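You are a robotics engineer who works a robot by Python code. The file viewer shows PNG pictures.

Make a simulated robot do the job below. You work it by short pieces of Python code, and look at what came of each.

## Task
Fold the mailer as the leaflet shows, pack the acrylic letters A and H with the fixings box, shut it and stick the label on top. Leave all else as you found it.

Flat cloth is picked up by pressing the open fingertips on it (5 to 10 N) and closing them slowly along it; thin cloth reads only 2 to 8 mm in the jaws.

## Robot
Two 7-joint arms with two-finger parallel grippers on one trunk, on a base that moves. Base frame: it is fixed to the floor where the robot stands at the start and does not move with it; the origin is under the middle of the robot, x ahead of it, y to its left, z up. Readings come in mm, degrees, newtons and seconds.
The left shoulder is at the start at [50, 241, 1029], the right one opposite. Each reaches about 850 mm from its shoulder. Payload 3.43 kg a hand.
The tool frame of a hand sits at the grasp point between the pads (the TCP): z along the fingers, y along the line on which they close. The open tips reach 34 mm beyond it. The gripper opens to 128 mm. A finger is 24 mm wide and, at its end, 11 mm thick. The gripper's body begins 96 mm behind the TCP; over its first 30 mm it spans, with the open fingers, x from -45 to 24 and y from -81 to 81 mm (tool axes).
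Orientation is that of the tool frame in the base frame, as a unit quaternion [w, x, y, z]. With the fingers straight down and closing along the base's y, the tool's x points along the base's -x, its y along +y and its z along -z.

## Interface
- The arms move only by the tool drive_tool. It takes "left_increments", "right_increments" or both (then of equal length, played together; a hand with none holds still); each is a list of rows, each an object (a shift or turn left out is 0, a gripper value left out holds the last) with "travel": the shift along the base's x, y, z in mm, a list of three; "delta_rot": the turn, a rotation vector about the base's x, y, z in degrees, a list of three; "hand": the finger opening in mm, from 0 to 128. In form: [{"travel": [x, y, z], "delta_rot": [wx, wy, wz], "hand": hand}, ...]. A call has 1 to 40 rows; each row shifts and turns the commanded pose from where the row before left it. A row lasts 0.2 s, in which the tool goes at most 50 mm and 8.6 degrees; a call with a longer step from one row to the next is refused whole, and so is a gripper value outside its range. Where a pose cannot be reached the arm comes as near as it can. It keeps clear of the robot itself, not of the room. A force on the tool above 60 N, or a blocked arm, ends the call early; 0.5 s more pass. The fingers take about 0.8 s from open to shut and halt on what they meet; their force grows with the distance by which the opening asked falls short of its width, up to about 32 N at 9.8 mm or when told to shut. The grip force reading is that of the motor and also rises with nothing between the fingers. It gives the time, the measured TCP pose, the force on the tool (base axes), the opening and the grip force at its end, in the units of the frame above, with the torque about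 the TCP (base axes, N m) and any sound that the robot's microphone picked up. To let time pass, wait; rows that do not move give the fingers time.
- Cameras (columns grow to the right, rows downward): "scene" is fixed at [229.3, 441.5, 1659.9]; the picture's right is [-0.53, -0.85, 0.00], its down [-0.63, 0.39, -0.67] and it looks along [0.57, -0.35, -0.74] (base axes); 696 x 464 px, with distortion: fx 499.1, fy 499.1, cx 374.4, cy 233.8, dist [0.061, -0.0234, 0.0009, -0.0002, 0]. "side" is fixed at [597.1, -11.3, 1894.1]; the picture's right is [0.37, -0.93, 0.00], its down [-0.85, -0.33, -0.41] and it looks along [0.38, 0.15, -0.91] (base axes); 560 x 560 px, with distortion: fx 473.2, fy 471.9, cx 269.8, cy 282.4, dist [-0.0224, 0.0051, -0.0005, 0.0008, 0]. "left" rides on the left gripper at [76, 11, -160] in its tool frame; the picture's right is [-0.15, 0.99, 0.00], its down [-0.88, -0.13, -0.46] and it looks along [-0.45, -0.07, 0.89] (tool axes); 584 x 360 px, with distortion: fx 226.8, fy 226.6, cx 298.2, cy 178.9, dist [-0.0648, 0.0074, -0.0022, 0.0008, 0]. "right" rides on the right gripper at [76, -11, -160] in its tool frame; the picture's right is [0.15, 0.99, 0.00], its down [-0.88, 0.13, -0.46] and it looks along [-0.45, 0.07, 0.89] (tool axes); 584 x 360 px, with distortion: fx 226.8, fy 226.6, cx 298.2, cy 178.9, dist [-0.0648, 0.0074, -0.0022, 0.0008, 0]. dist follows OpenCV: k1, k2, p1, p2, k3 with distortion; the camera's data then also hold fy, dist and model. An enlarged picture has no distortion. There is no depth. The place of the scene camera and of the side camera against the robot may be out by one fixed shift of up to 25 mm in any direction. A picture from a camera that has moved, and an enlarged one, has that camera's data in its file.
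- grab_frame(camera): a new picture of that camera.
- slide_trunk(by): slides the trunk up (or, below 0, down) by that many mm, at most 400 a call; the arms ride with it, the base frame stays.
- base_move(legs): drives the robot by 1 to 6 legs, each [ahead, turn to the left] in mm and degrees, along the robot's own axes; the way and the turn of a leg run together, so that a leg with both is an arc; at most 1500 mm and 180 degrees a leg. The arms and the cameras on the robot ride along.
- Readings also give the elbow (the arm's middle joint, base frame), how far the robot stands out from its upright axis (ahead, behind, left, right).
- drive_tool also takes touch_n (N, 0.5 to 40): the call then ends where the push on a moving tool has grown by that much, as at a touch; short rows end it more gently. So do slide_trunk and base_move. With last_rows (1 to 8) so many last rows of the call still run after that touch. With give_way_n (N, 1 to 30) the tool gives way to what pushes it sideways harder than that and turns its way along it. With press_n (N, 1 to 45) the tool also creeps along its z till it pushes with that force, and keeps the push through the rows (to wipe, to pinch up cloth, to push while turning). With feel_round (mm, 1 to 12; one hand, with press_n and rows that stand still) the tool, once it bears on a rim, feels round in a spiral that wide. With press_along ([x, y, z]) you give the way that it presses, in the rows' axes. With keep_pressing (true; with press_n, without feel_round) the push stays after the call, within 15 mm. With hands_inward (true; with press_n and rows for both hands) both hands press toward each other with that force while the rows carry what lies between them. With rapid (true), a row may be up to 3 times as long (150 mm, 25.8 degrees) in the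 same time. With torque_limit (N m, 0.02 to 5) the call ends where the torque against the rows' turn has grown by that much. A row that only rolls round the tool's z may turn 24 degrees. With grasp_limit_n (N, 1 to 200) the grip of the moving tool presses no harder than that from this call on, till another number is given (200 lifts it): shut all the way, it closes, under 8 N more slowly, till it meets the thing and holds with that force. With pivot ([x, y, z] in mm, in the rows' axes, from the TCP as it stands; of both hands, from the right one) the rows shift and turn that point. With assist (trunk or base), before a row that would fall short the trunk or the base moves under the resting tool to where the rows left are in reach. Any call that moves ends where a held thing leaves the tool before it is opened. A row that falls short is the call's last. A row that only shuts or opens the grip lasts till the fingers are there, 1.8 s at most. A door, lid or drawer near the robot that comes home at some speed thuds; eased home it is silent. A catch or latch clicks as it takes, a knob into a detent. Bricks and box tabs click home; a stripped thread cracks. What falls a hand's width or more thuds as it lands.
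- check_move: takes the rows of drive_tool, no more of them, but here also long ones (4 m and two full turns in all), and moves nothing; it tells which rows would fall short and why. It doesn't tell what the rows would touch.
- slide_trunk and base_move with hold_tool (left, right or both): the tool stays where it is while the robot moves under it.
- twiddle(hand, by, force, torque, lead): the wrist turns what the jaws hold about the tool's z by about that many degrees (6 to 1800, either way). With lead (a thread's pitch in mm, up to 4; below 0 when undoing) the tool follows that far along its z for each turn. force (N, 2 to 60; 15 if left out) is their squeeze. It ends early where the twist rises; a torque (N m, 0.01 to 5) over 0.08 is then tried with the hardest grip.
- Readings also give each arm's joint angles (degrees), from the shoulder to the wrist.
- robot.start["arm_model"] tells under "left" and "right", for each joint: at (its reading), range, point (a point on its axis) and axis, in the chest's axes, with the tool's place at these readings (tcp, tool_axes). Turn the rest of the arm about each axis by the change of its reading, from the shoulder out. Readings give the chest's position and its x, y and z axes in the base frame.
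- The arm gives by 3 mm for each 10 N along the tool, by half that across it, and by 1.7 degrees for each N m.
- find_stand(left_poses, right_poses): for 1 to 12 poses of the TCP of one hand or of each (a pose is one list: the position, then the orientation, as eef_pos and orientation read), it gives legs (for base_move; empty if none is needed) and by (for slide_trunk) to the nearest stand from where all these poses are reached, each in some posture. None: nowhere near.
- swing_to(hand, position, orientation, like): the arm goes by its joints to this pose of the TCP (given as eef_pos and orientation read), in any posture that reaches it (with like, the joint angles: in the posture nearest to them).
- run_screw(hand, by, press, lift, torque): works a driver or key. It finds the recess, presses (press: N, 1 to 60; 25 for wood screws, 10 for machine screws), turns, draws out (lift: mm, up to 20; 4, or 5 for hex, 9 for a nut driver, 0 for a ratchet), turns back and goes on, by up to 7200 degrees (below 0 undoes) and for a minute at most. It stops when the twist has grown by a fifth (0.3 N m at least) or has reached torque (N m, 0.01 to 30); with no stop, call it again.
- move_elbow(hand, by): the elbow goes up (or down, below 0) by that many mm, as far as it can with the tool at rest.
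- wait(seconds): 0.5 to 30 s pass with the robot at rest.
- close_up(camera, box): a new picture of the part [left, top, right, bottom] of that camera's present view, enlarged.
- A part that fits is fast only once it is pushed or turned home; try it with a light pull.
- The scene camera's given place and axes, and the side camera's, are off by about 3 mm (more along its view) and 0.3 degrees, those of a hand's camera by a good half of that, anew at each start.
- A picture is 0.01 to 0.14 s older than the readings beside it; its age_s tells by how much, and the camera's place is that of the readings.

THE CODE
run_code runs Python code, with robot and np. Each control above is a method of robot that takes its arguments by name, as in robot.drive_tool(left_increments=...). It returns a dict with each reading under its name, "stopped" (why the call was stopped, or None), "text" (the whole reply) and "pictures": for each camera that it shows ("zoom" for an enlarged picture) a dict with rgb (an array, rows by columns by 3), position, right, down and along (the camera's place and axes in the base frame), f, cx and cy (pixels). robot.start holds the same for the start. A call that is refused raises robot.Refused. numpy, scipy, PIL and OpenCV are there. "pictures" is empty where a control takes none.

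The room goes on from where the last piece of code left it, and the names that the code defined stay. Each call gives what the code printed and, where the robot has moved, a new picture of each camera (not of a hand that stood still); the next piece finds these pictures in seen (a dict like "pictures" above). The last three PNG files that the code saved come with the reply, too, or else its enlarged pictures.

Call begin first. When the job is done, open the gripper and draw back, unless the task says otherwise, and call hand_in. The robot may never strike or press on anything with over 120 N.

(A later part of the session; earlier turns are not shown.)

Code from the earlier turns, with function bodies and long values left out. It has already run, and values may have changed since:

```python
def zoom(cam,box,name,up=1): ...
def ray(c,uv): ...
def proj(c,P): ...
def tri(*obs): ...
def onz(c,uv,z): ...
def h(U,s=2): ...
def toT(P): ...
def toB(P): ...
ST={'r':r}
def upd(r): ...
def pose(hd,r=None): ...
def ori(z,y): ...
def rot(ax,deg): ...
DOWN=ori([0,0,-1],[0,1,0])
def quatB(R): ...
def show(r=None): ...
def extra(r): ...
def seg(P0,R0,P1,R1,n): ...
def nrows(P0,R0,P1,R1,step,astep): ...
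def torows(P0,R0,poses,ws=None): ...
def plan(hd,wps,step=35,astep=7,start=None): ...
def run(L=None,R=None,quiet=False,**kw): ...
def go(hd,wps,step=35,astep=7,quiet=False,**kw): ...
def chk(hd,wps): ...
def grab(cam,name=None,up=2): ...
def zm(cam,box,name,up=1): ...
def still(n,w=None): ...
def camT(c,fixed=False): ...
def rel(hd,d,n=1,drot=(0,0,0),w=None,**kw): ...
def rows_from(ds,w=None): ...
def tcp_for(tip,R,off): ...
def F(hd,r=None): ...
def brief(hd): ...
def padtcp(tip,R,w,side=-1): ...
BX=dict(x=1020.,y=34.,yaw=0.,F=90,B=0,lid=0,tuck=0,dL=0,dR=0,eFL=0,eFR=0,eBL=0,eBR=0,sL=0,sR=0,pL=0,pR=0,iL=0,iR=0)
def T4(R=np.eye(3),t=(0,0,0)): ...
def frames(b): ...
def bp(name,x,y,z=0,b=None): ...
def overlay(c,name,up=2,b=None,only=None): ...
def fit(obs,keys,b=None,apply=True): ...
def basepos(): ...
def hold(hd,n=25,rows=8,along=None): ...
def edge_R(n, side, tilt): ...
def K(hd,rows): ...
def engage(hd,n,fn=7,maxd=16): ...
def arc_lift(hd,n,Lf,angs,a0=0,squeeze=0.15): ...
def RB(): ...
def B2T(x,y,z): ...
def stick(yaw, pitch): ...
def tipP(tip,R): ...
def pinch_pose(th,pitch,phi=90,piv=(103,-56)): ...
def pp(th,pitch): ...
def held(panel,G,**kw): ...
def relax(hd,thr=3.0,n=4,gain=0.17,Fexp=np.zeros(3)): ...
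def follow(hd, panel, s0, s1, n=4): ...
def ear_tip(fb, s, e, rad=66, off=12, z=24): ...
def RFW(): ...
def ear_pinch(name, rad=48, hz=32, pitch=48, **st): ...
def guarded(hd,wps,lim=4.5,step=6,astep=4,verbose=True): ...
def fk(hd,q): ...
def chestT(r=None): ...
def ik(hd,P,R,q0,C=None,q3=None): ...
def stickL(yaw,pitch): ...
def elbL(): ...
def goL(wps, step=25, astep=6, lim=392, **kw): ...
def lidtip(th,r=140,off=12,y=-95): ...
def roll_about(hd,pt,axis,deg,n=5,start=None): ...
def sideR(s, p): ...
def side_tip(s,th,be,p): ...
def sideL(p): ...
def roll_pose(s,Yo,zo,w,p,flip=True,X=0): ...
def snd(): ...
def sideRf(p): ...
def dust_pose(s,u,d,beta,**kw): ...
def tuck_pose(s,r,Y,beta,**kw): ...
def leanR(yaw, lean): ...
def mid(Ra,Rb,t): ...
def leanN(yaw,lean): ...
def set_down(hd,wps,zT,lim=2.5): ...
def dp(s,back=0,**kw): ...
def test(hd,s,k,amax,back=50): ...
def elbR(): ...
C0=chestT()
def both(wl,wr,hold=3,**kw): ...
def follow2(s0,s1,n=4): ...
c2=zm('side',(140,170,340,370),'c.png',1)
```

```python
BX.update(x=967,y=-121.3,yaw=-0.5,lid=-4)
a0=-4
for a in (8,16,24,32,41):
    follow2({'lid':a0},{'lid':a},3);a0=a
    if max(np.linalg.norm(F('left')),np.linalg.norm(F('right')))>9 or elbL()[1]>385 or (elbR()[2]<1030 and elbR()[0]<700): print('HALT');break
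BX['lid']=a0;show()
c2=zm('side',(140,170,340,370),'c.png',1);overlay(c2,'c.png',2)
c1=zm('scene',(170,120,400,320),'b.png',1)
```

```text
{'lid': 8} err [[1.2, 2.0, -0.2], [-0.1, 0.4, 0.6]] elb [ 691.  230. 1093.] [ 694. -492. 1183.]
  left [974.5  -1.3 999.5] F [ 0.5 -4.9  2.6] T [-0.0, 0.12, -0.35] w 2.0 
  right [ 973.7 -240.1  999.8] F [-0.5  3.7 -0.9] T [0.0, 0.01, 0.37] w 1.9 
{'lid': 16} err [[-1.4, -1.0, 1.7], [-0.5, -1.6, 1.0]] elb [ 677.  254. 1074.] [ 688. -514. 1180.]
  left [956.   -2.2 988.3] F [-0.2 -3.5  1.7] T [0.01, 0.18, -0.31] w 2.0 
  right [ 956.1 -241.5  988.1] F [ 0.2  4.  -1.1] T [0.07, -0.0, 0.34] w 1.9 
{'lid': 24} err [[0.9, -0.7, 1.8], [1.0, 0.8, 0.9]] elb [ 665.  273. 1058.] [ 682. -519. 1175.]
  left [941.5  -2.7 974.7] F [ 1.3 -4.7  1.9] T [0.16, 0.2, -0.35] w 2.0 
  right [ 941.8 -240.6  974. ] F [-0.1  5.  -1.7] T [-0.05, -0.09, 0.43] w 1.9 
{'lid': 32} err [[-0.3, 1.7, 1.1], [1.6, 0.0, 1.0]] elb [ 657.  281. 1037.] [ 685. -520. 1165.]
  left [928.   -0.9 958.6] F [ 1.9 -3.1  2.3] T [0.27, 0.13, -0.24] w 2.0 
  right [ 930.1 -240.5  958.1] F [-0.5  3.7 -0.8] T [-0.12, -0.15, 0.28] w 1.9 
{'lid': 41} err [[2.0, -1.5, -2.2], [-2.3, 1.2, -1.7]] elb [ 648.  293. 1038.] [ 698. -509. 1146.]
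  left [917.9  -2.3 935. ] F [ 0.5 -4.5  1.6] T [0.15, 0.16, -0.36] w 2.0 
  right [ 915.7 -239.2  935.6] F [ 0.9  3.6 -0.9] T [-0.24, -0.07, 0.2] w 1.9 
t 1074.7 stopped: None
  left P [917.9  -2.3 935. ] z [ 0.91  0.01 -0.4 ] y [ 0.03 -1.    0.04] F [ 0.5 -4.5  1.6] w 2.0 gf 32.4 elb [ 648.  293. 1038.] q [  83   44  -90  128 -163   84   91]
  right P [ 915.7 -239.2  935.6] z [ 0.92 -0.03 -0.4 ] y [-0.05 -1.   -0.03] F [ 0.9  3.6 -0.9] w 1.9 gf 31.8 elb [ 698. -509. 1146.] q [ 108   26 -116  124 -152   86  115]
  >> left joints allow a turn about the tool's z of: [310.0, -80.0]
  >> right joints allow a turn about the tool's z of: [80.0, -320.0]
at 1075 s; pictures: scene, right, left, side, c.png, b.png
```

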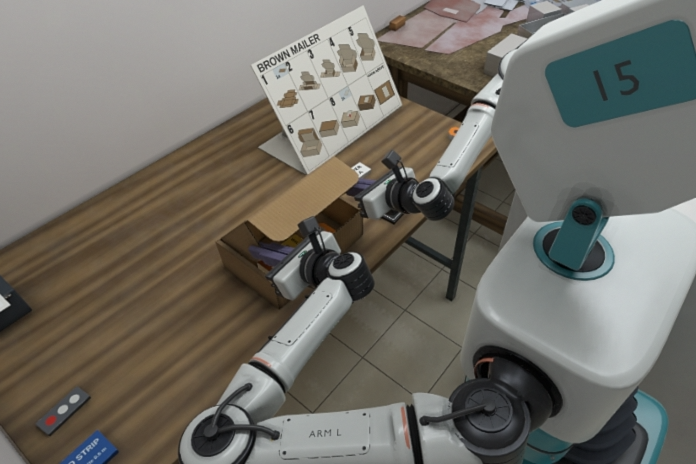

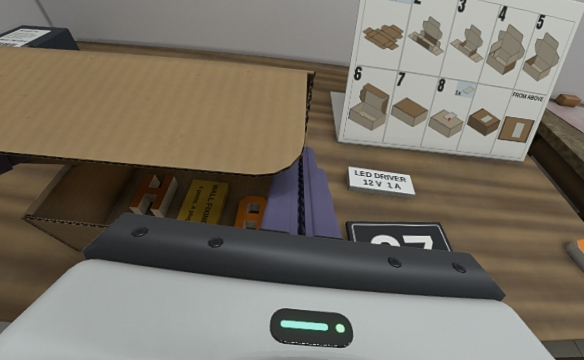

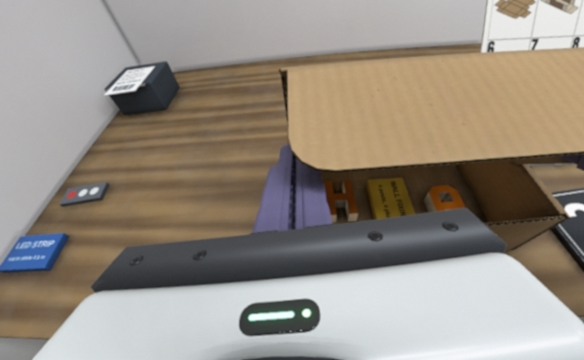

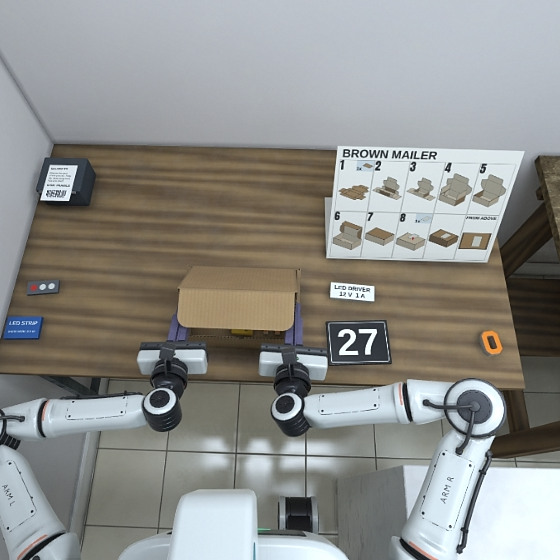

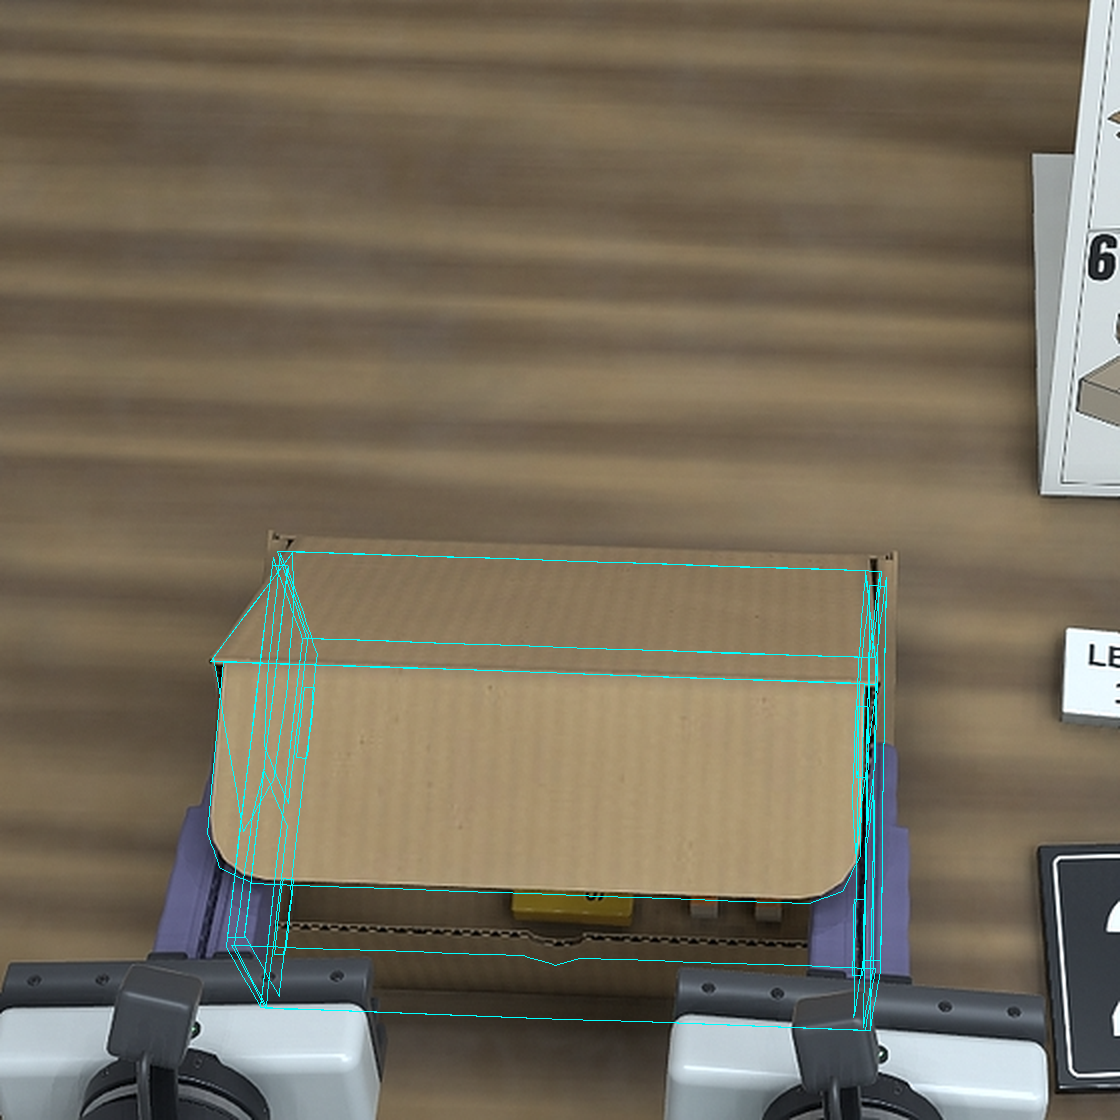

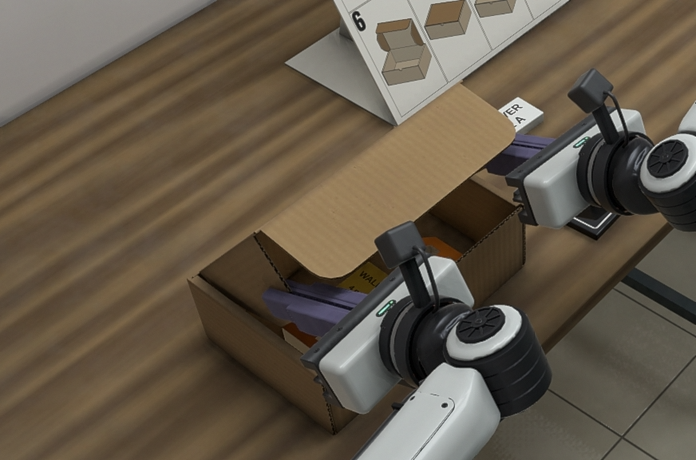

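```python
follow2({'lid':41,'dL':93,'dR':93},{'lid':46,'dL':91,'dR':91},2);BX.update(lid=46,dL=91,dR=91)
c1=zm('scene',(200,200,320,300),'a.png',1)
run(L=still(1,22)+still(3),R=still(3),quiet=True);brief('left');brief('right')
run(R=still(1,22)+still(3),quiet=True);brief('left');brief('right')
c1=zm('scene',(200,200,320,300),'b.png',1)
c2=zm('side',(140,170,340,370),'c.png',1);overlay(c2,'c.png',2)
```

```text
{'lid': 46, 'dL': 91, 'dR': 91} err [[-1.0, 0.7, -1.2], [-0.2, -1.3, 0.3]] elb [ 660.  219. 1210.] [ 704. -505. 1136.]
  left [911.8   0.8 921.3] F [-0.6 -3.3  1.9] T [0.16, 0.11, -0.18] w 2.0 
  right [ 910.3 -242.8  923.4] F [ 0.1  3.2 -2. ] T [-0.16, 0.06, 0.12] w 1.9 
left [911.4   0.6 919.4] F [-0.2  0.4  0.6] T [0.02, 0.02, -0.03] w 22.1 
right [ 910.2 -242.1  923.1] F [-1.  -0.8 -0.1] T [0.13, 0.21, 0.12] w 1.9 
left [911.4   0.6 919.5] F [-0.3  0.1  0.6] T [-0.01, -0.02, 0.0] w 22.1 
right [ 910.  -242.1  922.7] F [ 0.6 -0.2  0.1] T [-0.02, 0.02, -0.02] w 22.0
at 1079 s; pictures: scene, right, left, side, a.png, b.png, c.png
```

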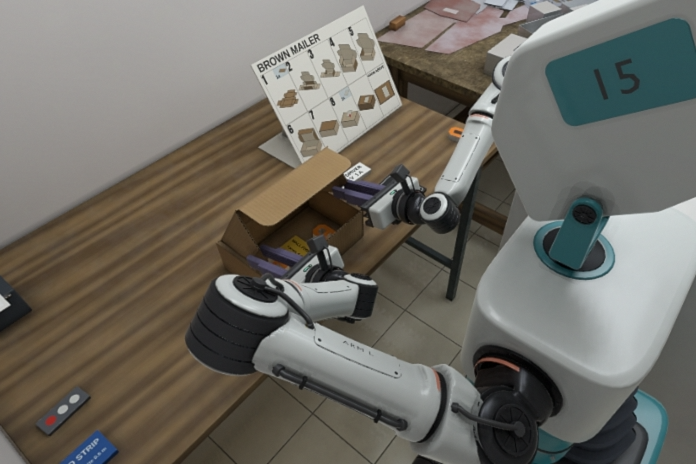

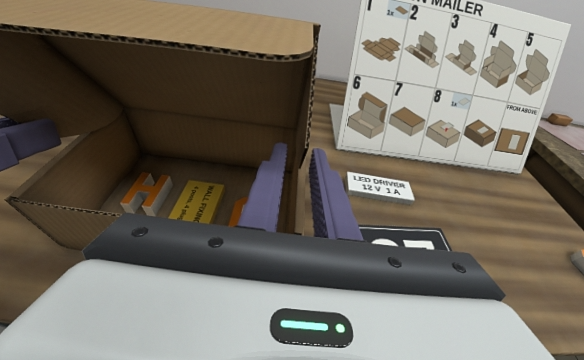

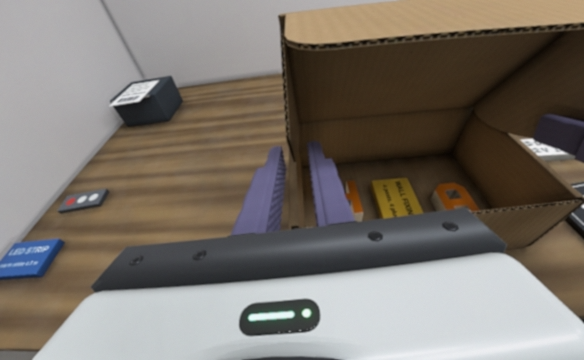

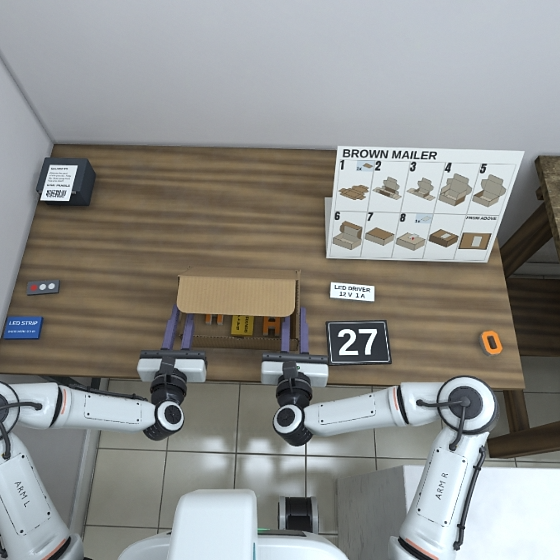

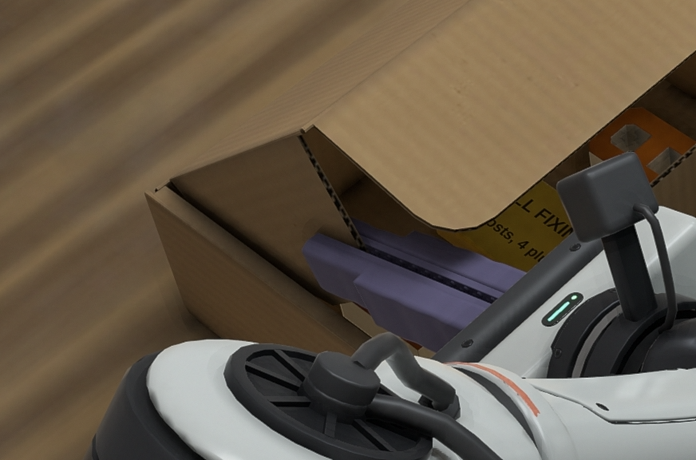

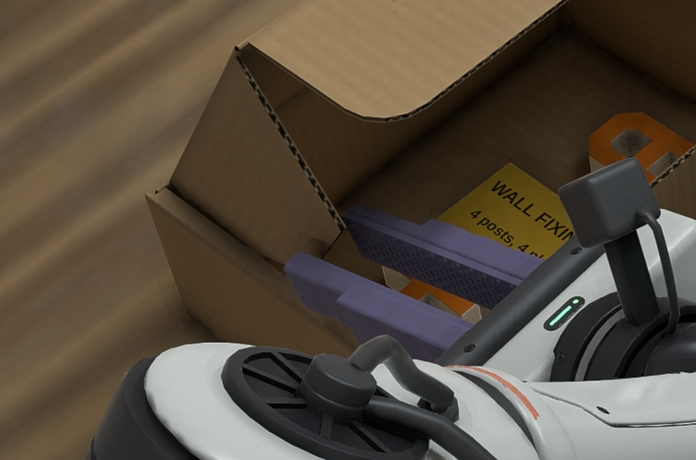

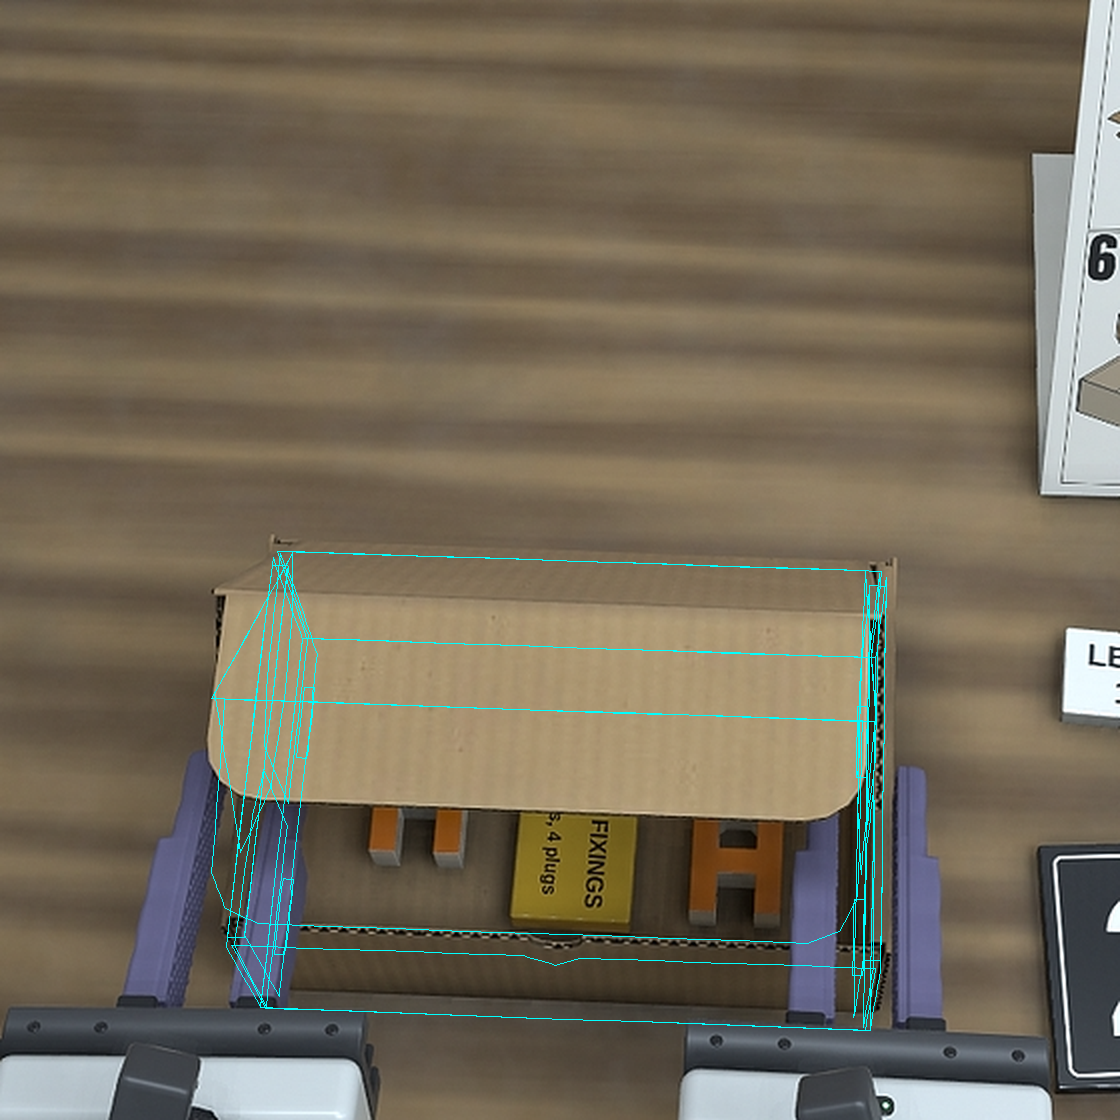

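```python
BX.update(x=973,lid=31,B=91.5,dL=88,dR=88)
Pl,Rl=pose('left');Pr,Rr_=pose('right')
Rl2=leanR(0,25);Rr2=leanR(0,25)
wl=[(Pl-Rl[:,2]*25+[0,0,0],Rl),(Pl-Rl[:,2]*55+[0,25,0],mid(Rl,Rl2,.15)),(np.array([858,90,965]),mid(Rl,Rl2,.5)),(np.array([880,130,985]),Rl2)]
wr=[(Pr-Rr_[:,2]*25,Rr_),(Pr-Rr_[:,2]*55+[0,-25,0],mid(Rr_,Rr2,.15)),(np.array([858,-330,965]),mid(Rr_,Rr2,.5)),(np.array([880,-370,985]),Rr2)]
chk('left',wl);chk('right',wr)
ok=True
for w in wl:
    if ok: ok=goL([w],step=15,astep=5)
for w in wr:
    go('right',[w],step=15,astep=5,quiet=True);print(elbR().round(),F('right').round(1))
    if elbR()[2]<1040: print('HALT');break
show()
```

```text
every row is in reach
every row is in reach
ok elbow [ 658.  229. 1198.] [ 121   29 -138  135 -164   80  131]
ok elbow [ 622.  291. 1175.] [ 120   43 -128  141 -156   78  116]
ok elbow [ 544.  351. 1172.] [ 132   60 -124  134 -121   64   82]
ok elbow [ 559.  334. 1196.] [ 134   54 -121  108  -84   72   50]
[ 702. -507. 1134.] [-0.4 -0.3  0.1]
[ 678. -537. 1155.] [ 0.5  0.4 -0.1]
[ 608. -612. 1172.] [ 0.6 -0.1  0.2]
[ 607. -612. 1183.] [-0.5  0.1 -0.7]
t 1088.9 stopped: None
  left P [878.5 129.8 984.5] z [ 0.42  0.01 -0.91] y [ 0.   -1.   -0.01] F [-0.5 -0.4  0.1] w 22.1 gf 0.2 elb [ 559.  332. 1201.] q [ 135   54 -122  108  -84   71   49]
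  right P [ 879.8 -368.7  987.3] z [ 0.43 -0.   -0.9 ] y [ 0. -1.  0.] F [-0.5  0.1 -0.7] w 22.0 gf 0.0 elb [ 607. -612. 1183.] q [ 123   50 -107  110  -89   79   60]
  >> right joints allow a turn about the tool's z of: [110.0, -230.0]
at 1089 s; pictures: scene, right, left, side
```

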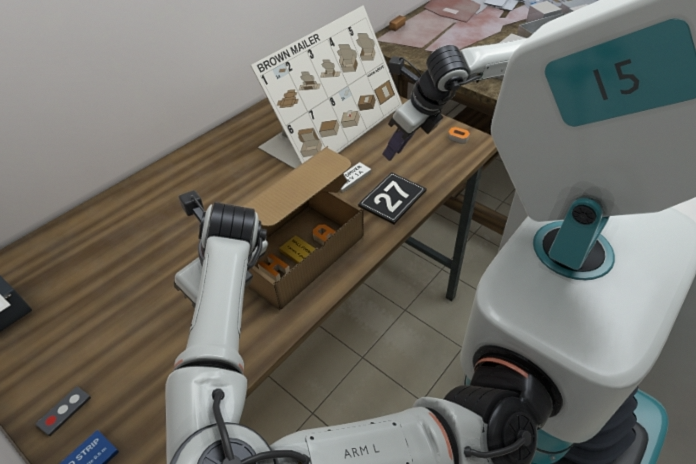

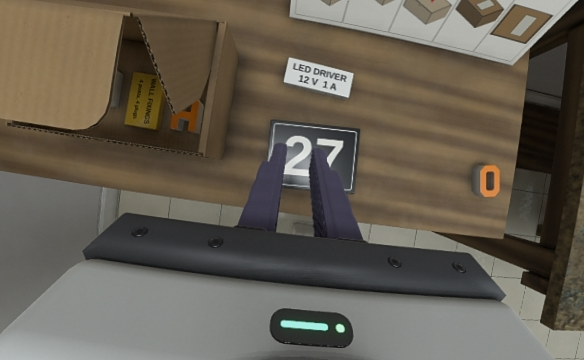

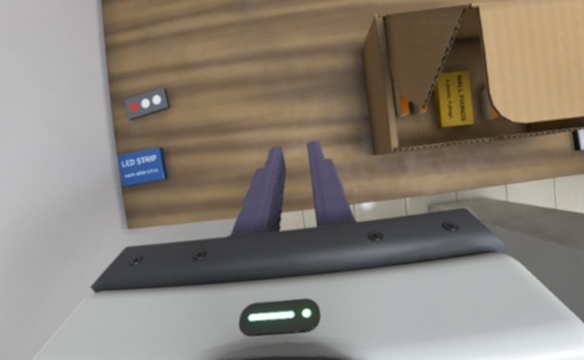

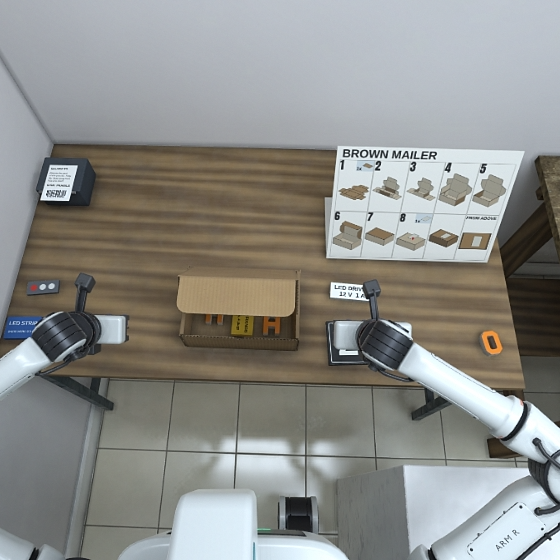

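```python
upd(robot.slide_trunk(by=100))
r=upd(robot.base_move(legs=[[120,0]]));print(r['stopped']);basepos()
run(L=still(1,0),R=still(1,0),quiet=True);show()
cl=grab('left');overlay(cl,'a.png',2);cr=grab('right');overlay(cr,'b.png',2)
c1=zm('scene',(200,130,400,320),'c.png',1);overlay(c1,'c.png',2)
```

```text
None
robot [ 483.6 -152.3] 0.4 chest z 1167.0
t 1093.6 stopped: None
  left P [ 999.1  127.5 1084.1] z [ 0.42 -0.   -0.91] y [-0.01 -1.   -0.  ] F [-1.  -1.   0.1] w 0.0 gf 24.6 elb [ 680.  332. 1303.] q [ 135   54 -122  109  -84   71   50]
  right P [ 994.9 -371.6 1084.1] z [ 0.43 -0.01 -0.9 ] y [-0.   -1.    0.01] F [-0.2 -0.7 -0.1] w 0.0 gf 25.2 elb [ 716. -616. 1284.] q [ 124   50 -108  111  -88   78   60]
  >> left joints allow a turn about the tool's z of: [220.0, -120.0]
  >> right joints allow a turn about the tool's z of: [110.0, -230.0]
at 1094 s; pictures: scene, right, left, side, a.png, b.png, c.png
```

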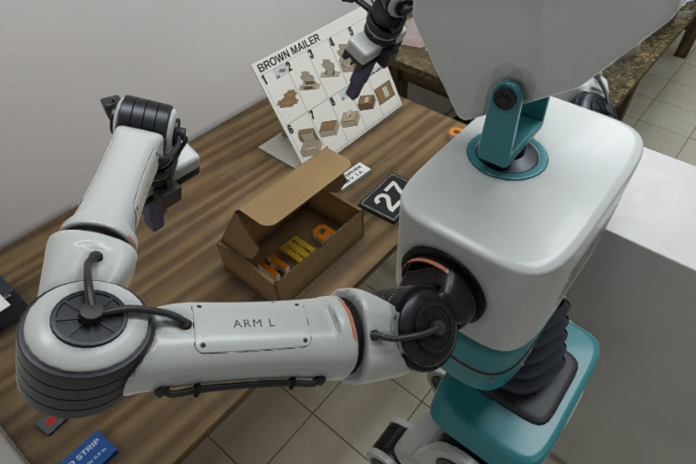

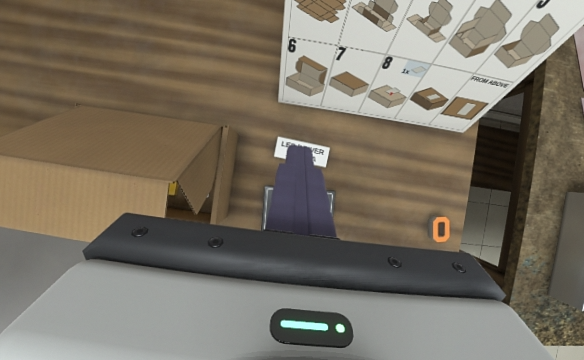

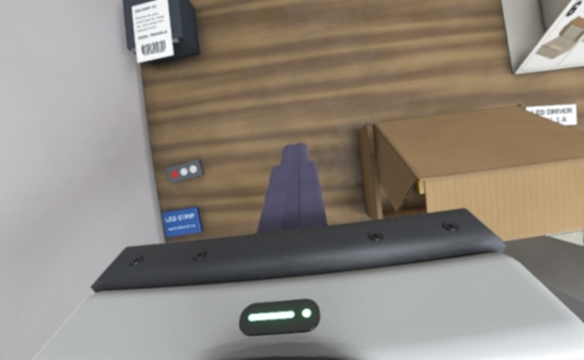

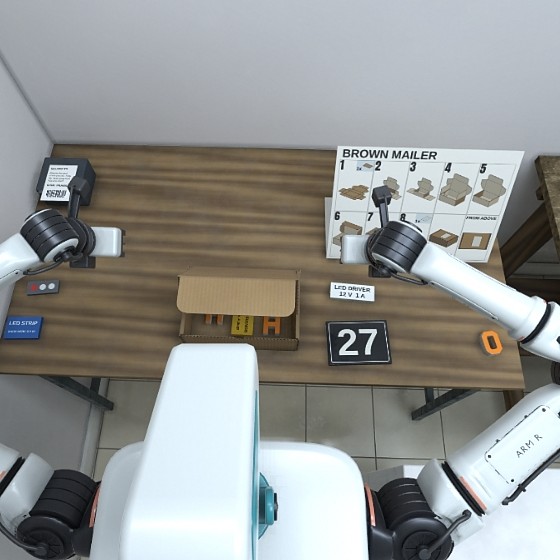

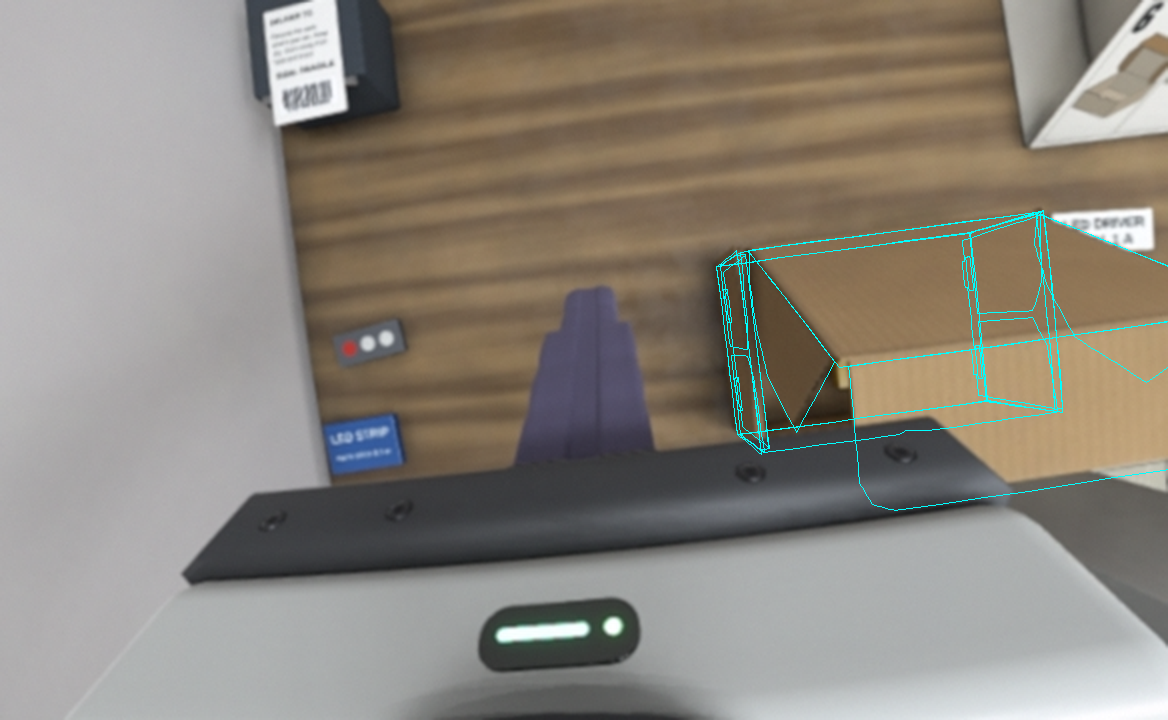

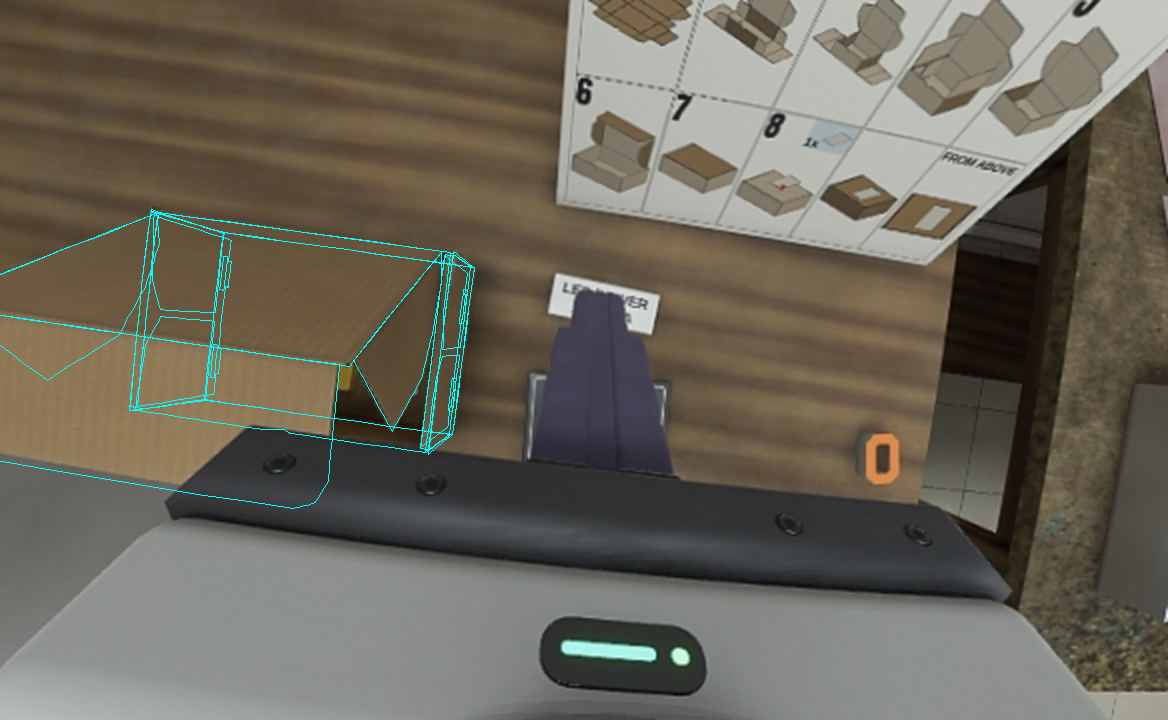

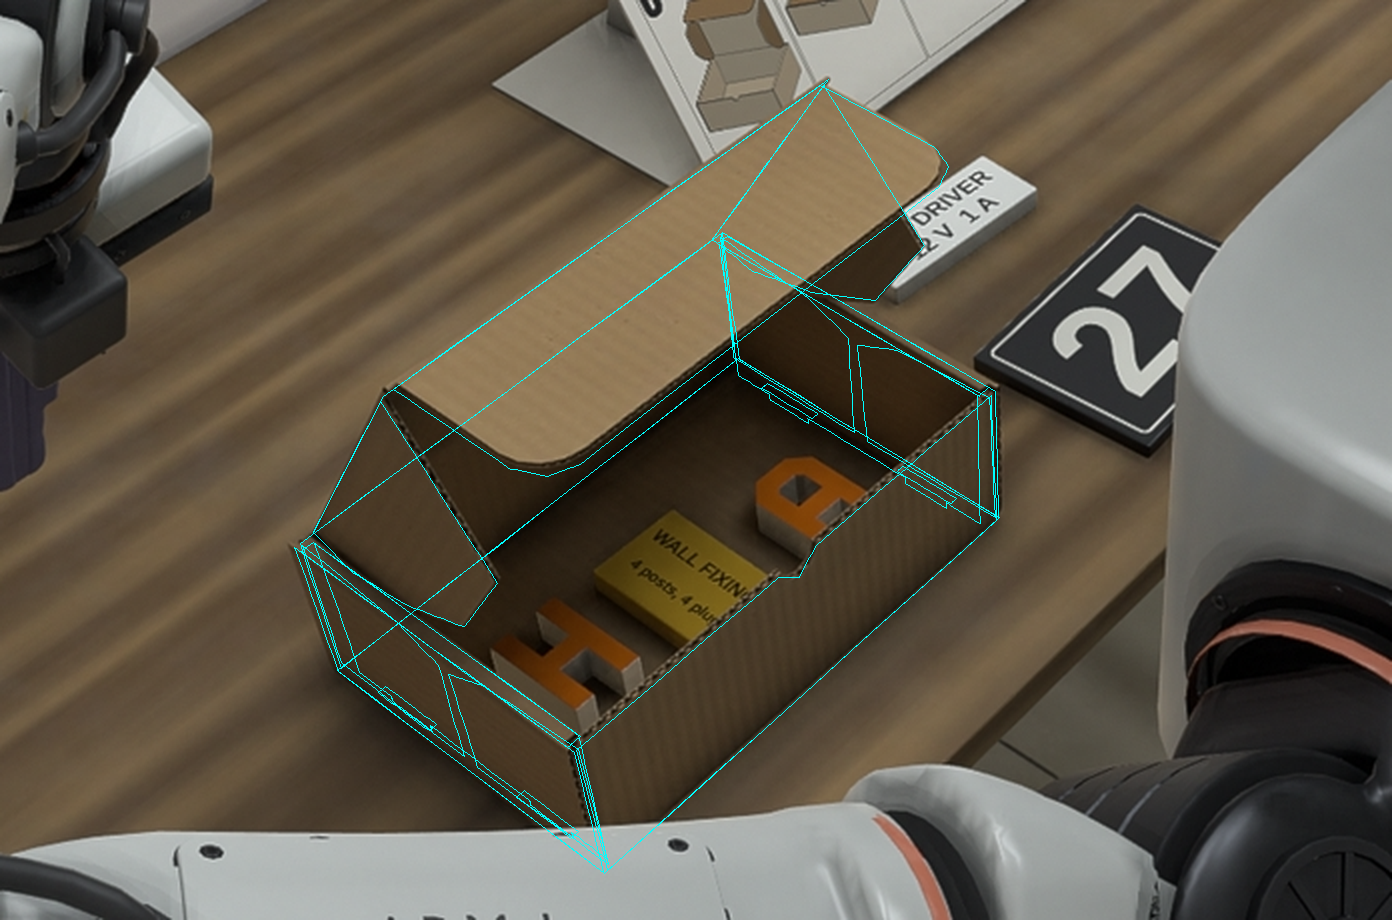

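```python
BX.update(B=91,lid=31.3,tuck=57)
def on_panel(panel,a,Y,R,off=0,**kw):
    M=frames(dict(BX,**kw))[panel];n=-M[:3,2];hh=1.15+10.5*abs(R[:,0]@n)+off
    return (tipP((M@[a,Y,0,1])[:3]+n*hh,R),R)
RA_=leanN(BX['yaw'],18);RB_=leanR(BX['yaw'],0)
def Ap(phi,t,off=0,r=54): return on_panel('tuck',r,-12,RA_,off,lid=phi-1,tuck=t)
def Bp(phi,off=0,u=88): return on_panel('lid',u,12,RB_,off,lid=phi-1)
PATH=[(32.5,57),(34,70),(38,84),(44,95),(52,102),(58,104),(64,104.5),(68,104)]
Rv=RB()@DOWN
wr=[(np.array([920,-380,1090]),leanR(0,5)),(np.array([910,-380,1090]),rot('z',-90)@Rv),(np.array([910,-330,1090]),RA_),(Ap(32.3,57,40)[0],RA_)]
wl=[(np.array([1050,20,1070]),RB_),(Bp(32.3,25)[0]+[0,0,60],RB_),Bp(32.3,25)]
chk('right',wr+[Ap(*p) for p in PATH]);chk('left',wl+[Bp(p[0]) for p in PATH])
```

```text
every row is in reach
every row is in reach
at 1094 s; pictures: scene, side
```

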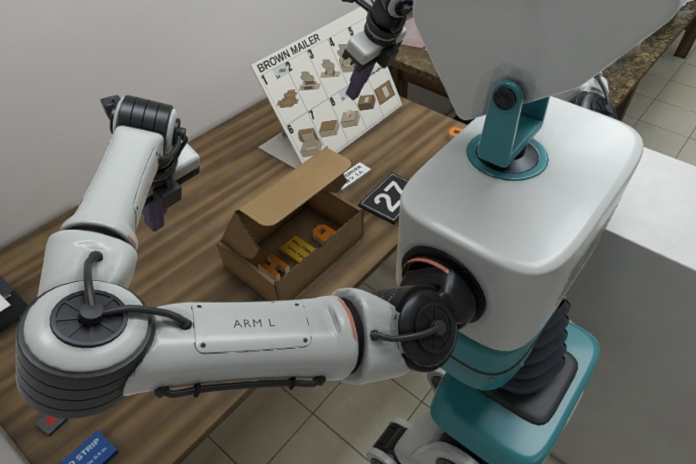

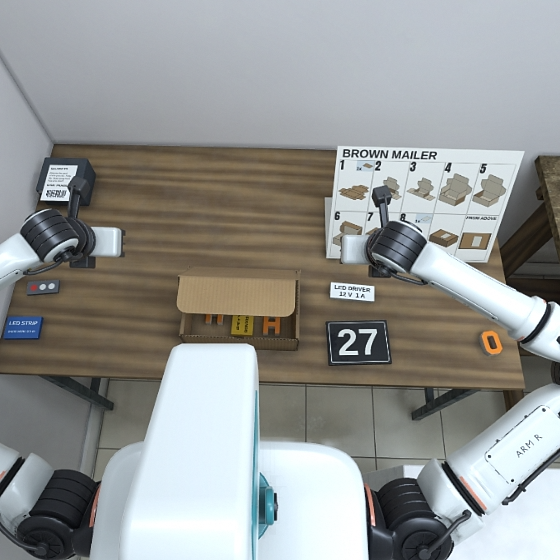

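```python
print(goL(wl))
go('right',wr,step=25,quiet=True);show()
def both2(wl,wr,step=7,hold=2):
    # equal row counts for both hands
    (Pl,Rl),(Pr,Rr2)=pose('left'),pose('right')
    n=int(max(np.linalg.norm(wl[0]-Pl),np.linalg.norm(wr[0]-Pr))/step)+1
    L=[(Pl+(wl[0]-Pl)*(i+1)/n,wl[1]) for i in range(n)];R=[(Pr+(wr[0]-Pr)*(i+1)/n,wr[1]) for i in range(n)]
    both(L,R,hold)
    print('L',pose('left')[0].round(1),F('left').round(1),'R',pose('right')[0].round(1),F('right').round(1),snd())
    return max(np.linalg.norm(F('left')),np.linalg.norm(F('right')))
both2(Bp(32.3,8),Ap(32.3,57,6),10)
for ph,t in PATH[1:4]:
    if both2(Bp(ph),Ap(ph,t))>11: print('HALT');break
    BX.update(lid=ph-1,tuck=t)
c1=zm('scene',(200,130,400,320),'c.png',1);overlay(c1,'c.png',2)
cr=grab('right');overlay(cr,'b.png',2)
```

```text
ok elbow [ 829.   98. 1269.] [ 110    4 -115   59  -60   82   47]
True
t 1106.2 stopped: None
  left P [1041.9 -109.6  999. ] z [ 0.    0.01 -1.  ] y [-0.01 -1.   -0.01] F [ 0.4  0.3 -0.4] w 0.0 gf 25.1 elb [ 828.   98. 1269.] q [ 110    4 -115   59  -60   82   48]
  right P [ 905.9 -132.2 1090.6] z [ 0.31 -0.01 -0.95] y [ 0.01  1.   -0.  ] F [-0.  -0.4 -0.2] w 0.0 gf 25.0 elb [ 813. -432. 1304.] q [116  11 -90 101 -82  91 -90]
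  >> right joints allow a turn about the tool's z of: [310.0, -80.0]
L [1029.5 -111.1  989.2] [ 0.3 -0.6  1.4] R [ 903.7 -134.4 1058.9] [0.1 0.5 0.5] []
L [1017.9 -108.3  984.3] [ 2.  -0.9  1.1] R [ 901.9 -130.5 1033.3] [0.1 0.3 0.4] []
L [1012.5 -110.2  979.5] [0.5 0.8 0. ] R [ 897.1 -133.  1010.8] [-1.6  0.4  3.1] []
L [1006.7 -109.5  973.5] [ 0.5  0.3 -0.1] R [ 891.9 -133.   991.1] [-4.1 -1.   2.6] []
at 1111 s; pictures: scene, right, left, side, c.png, b.png
```

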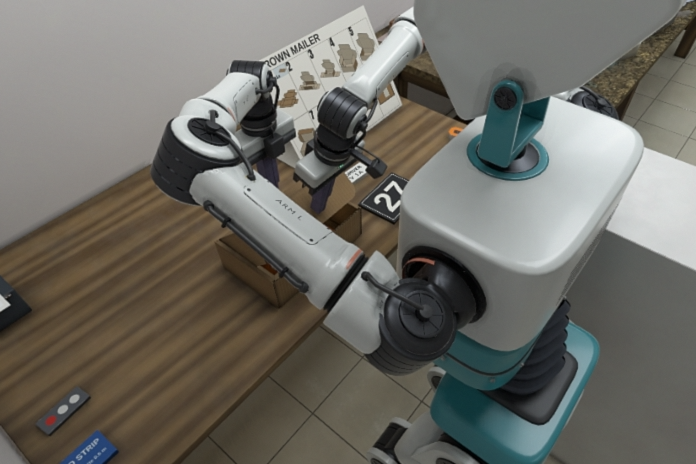

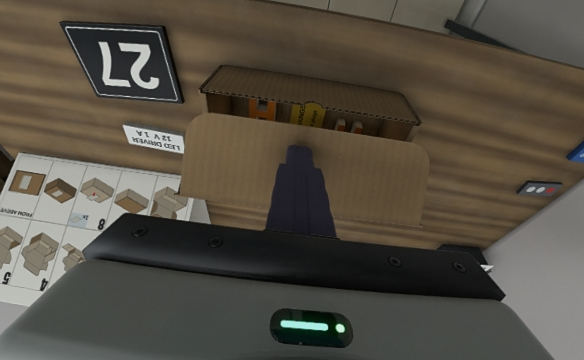

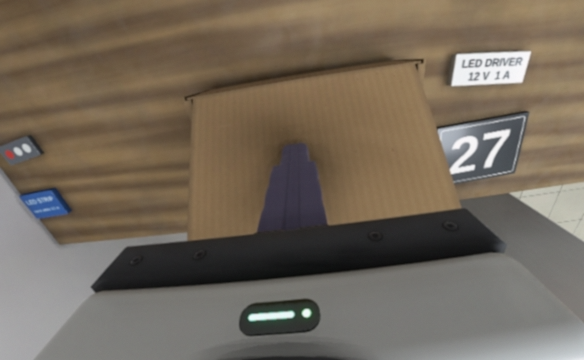

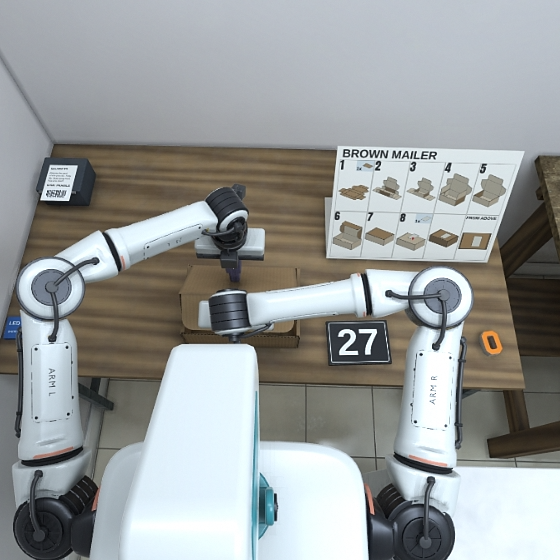

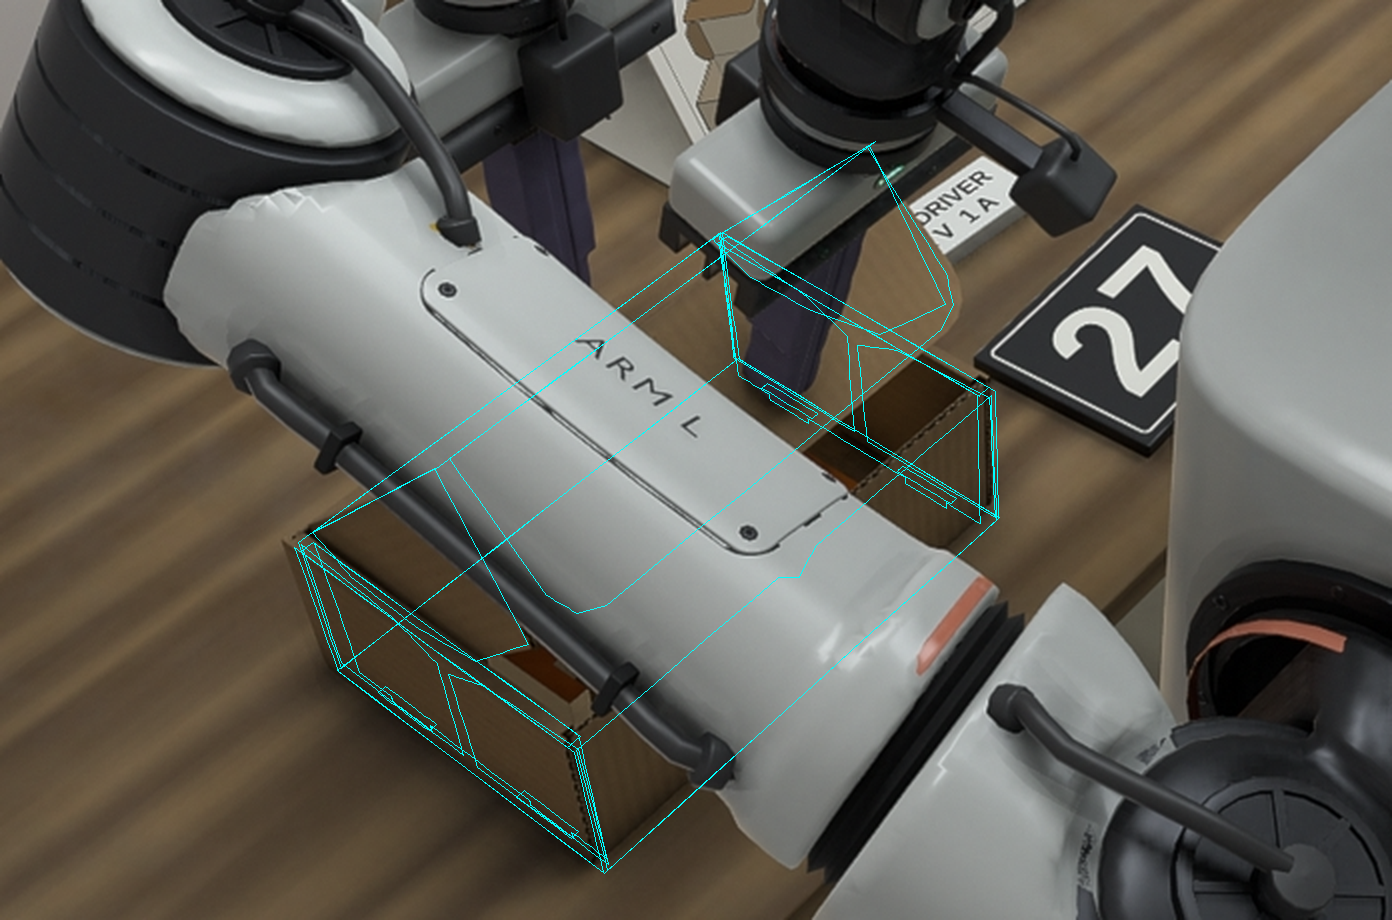

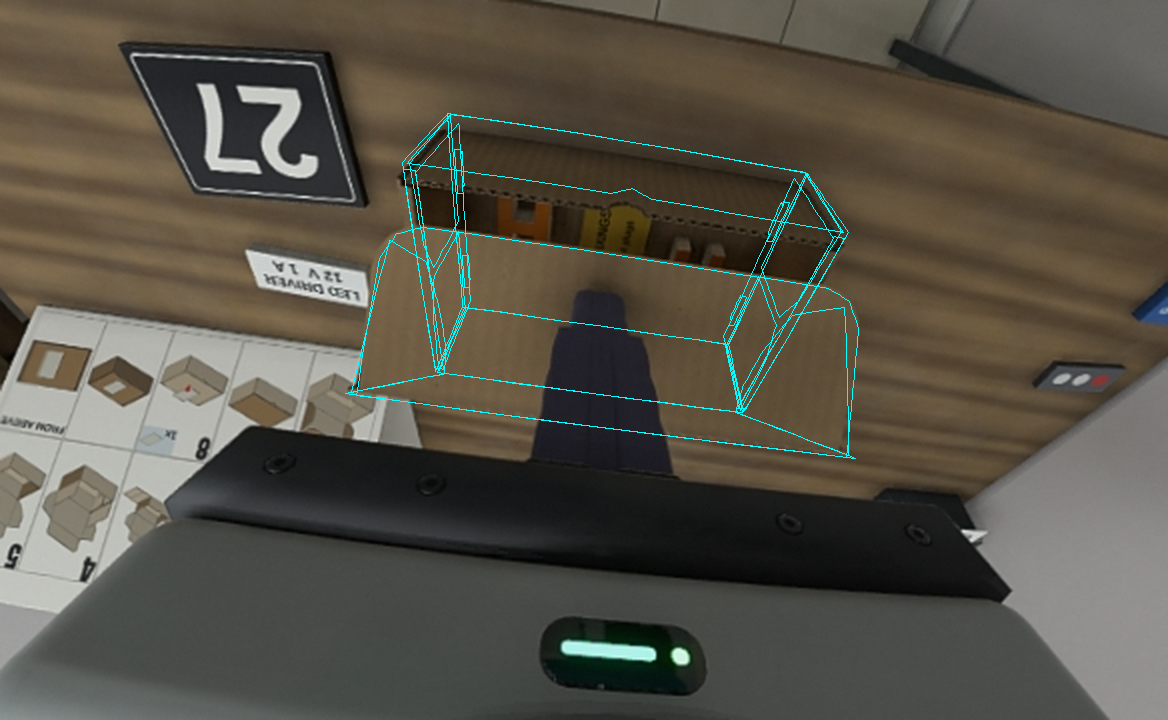

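```python
cl=grab('left');overlay(cl,'a.png',2)
czr=zm('right',(160,50,450,240),'b.png',2)
czs=zm('side',(160,240,320,400),'c.png',2)
```

```text
at 1111 s; pictures: a.png, b.png, c.png
```

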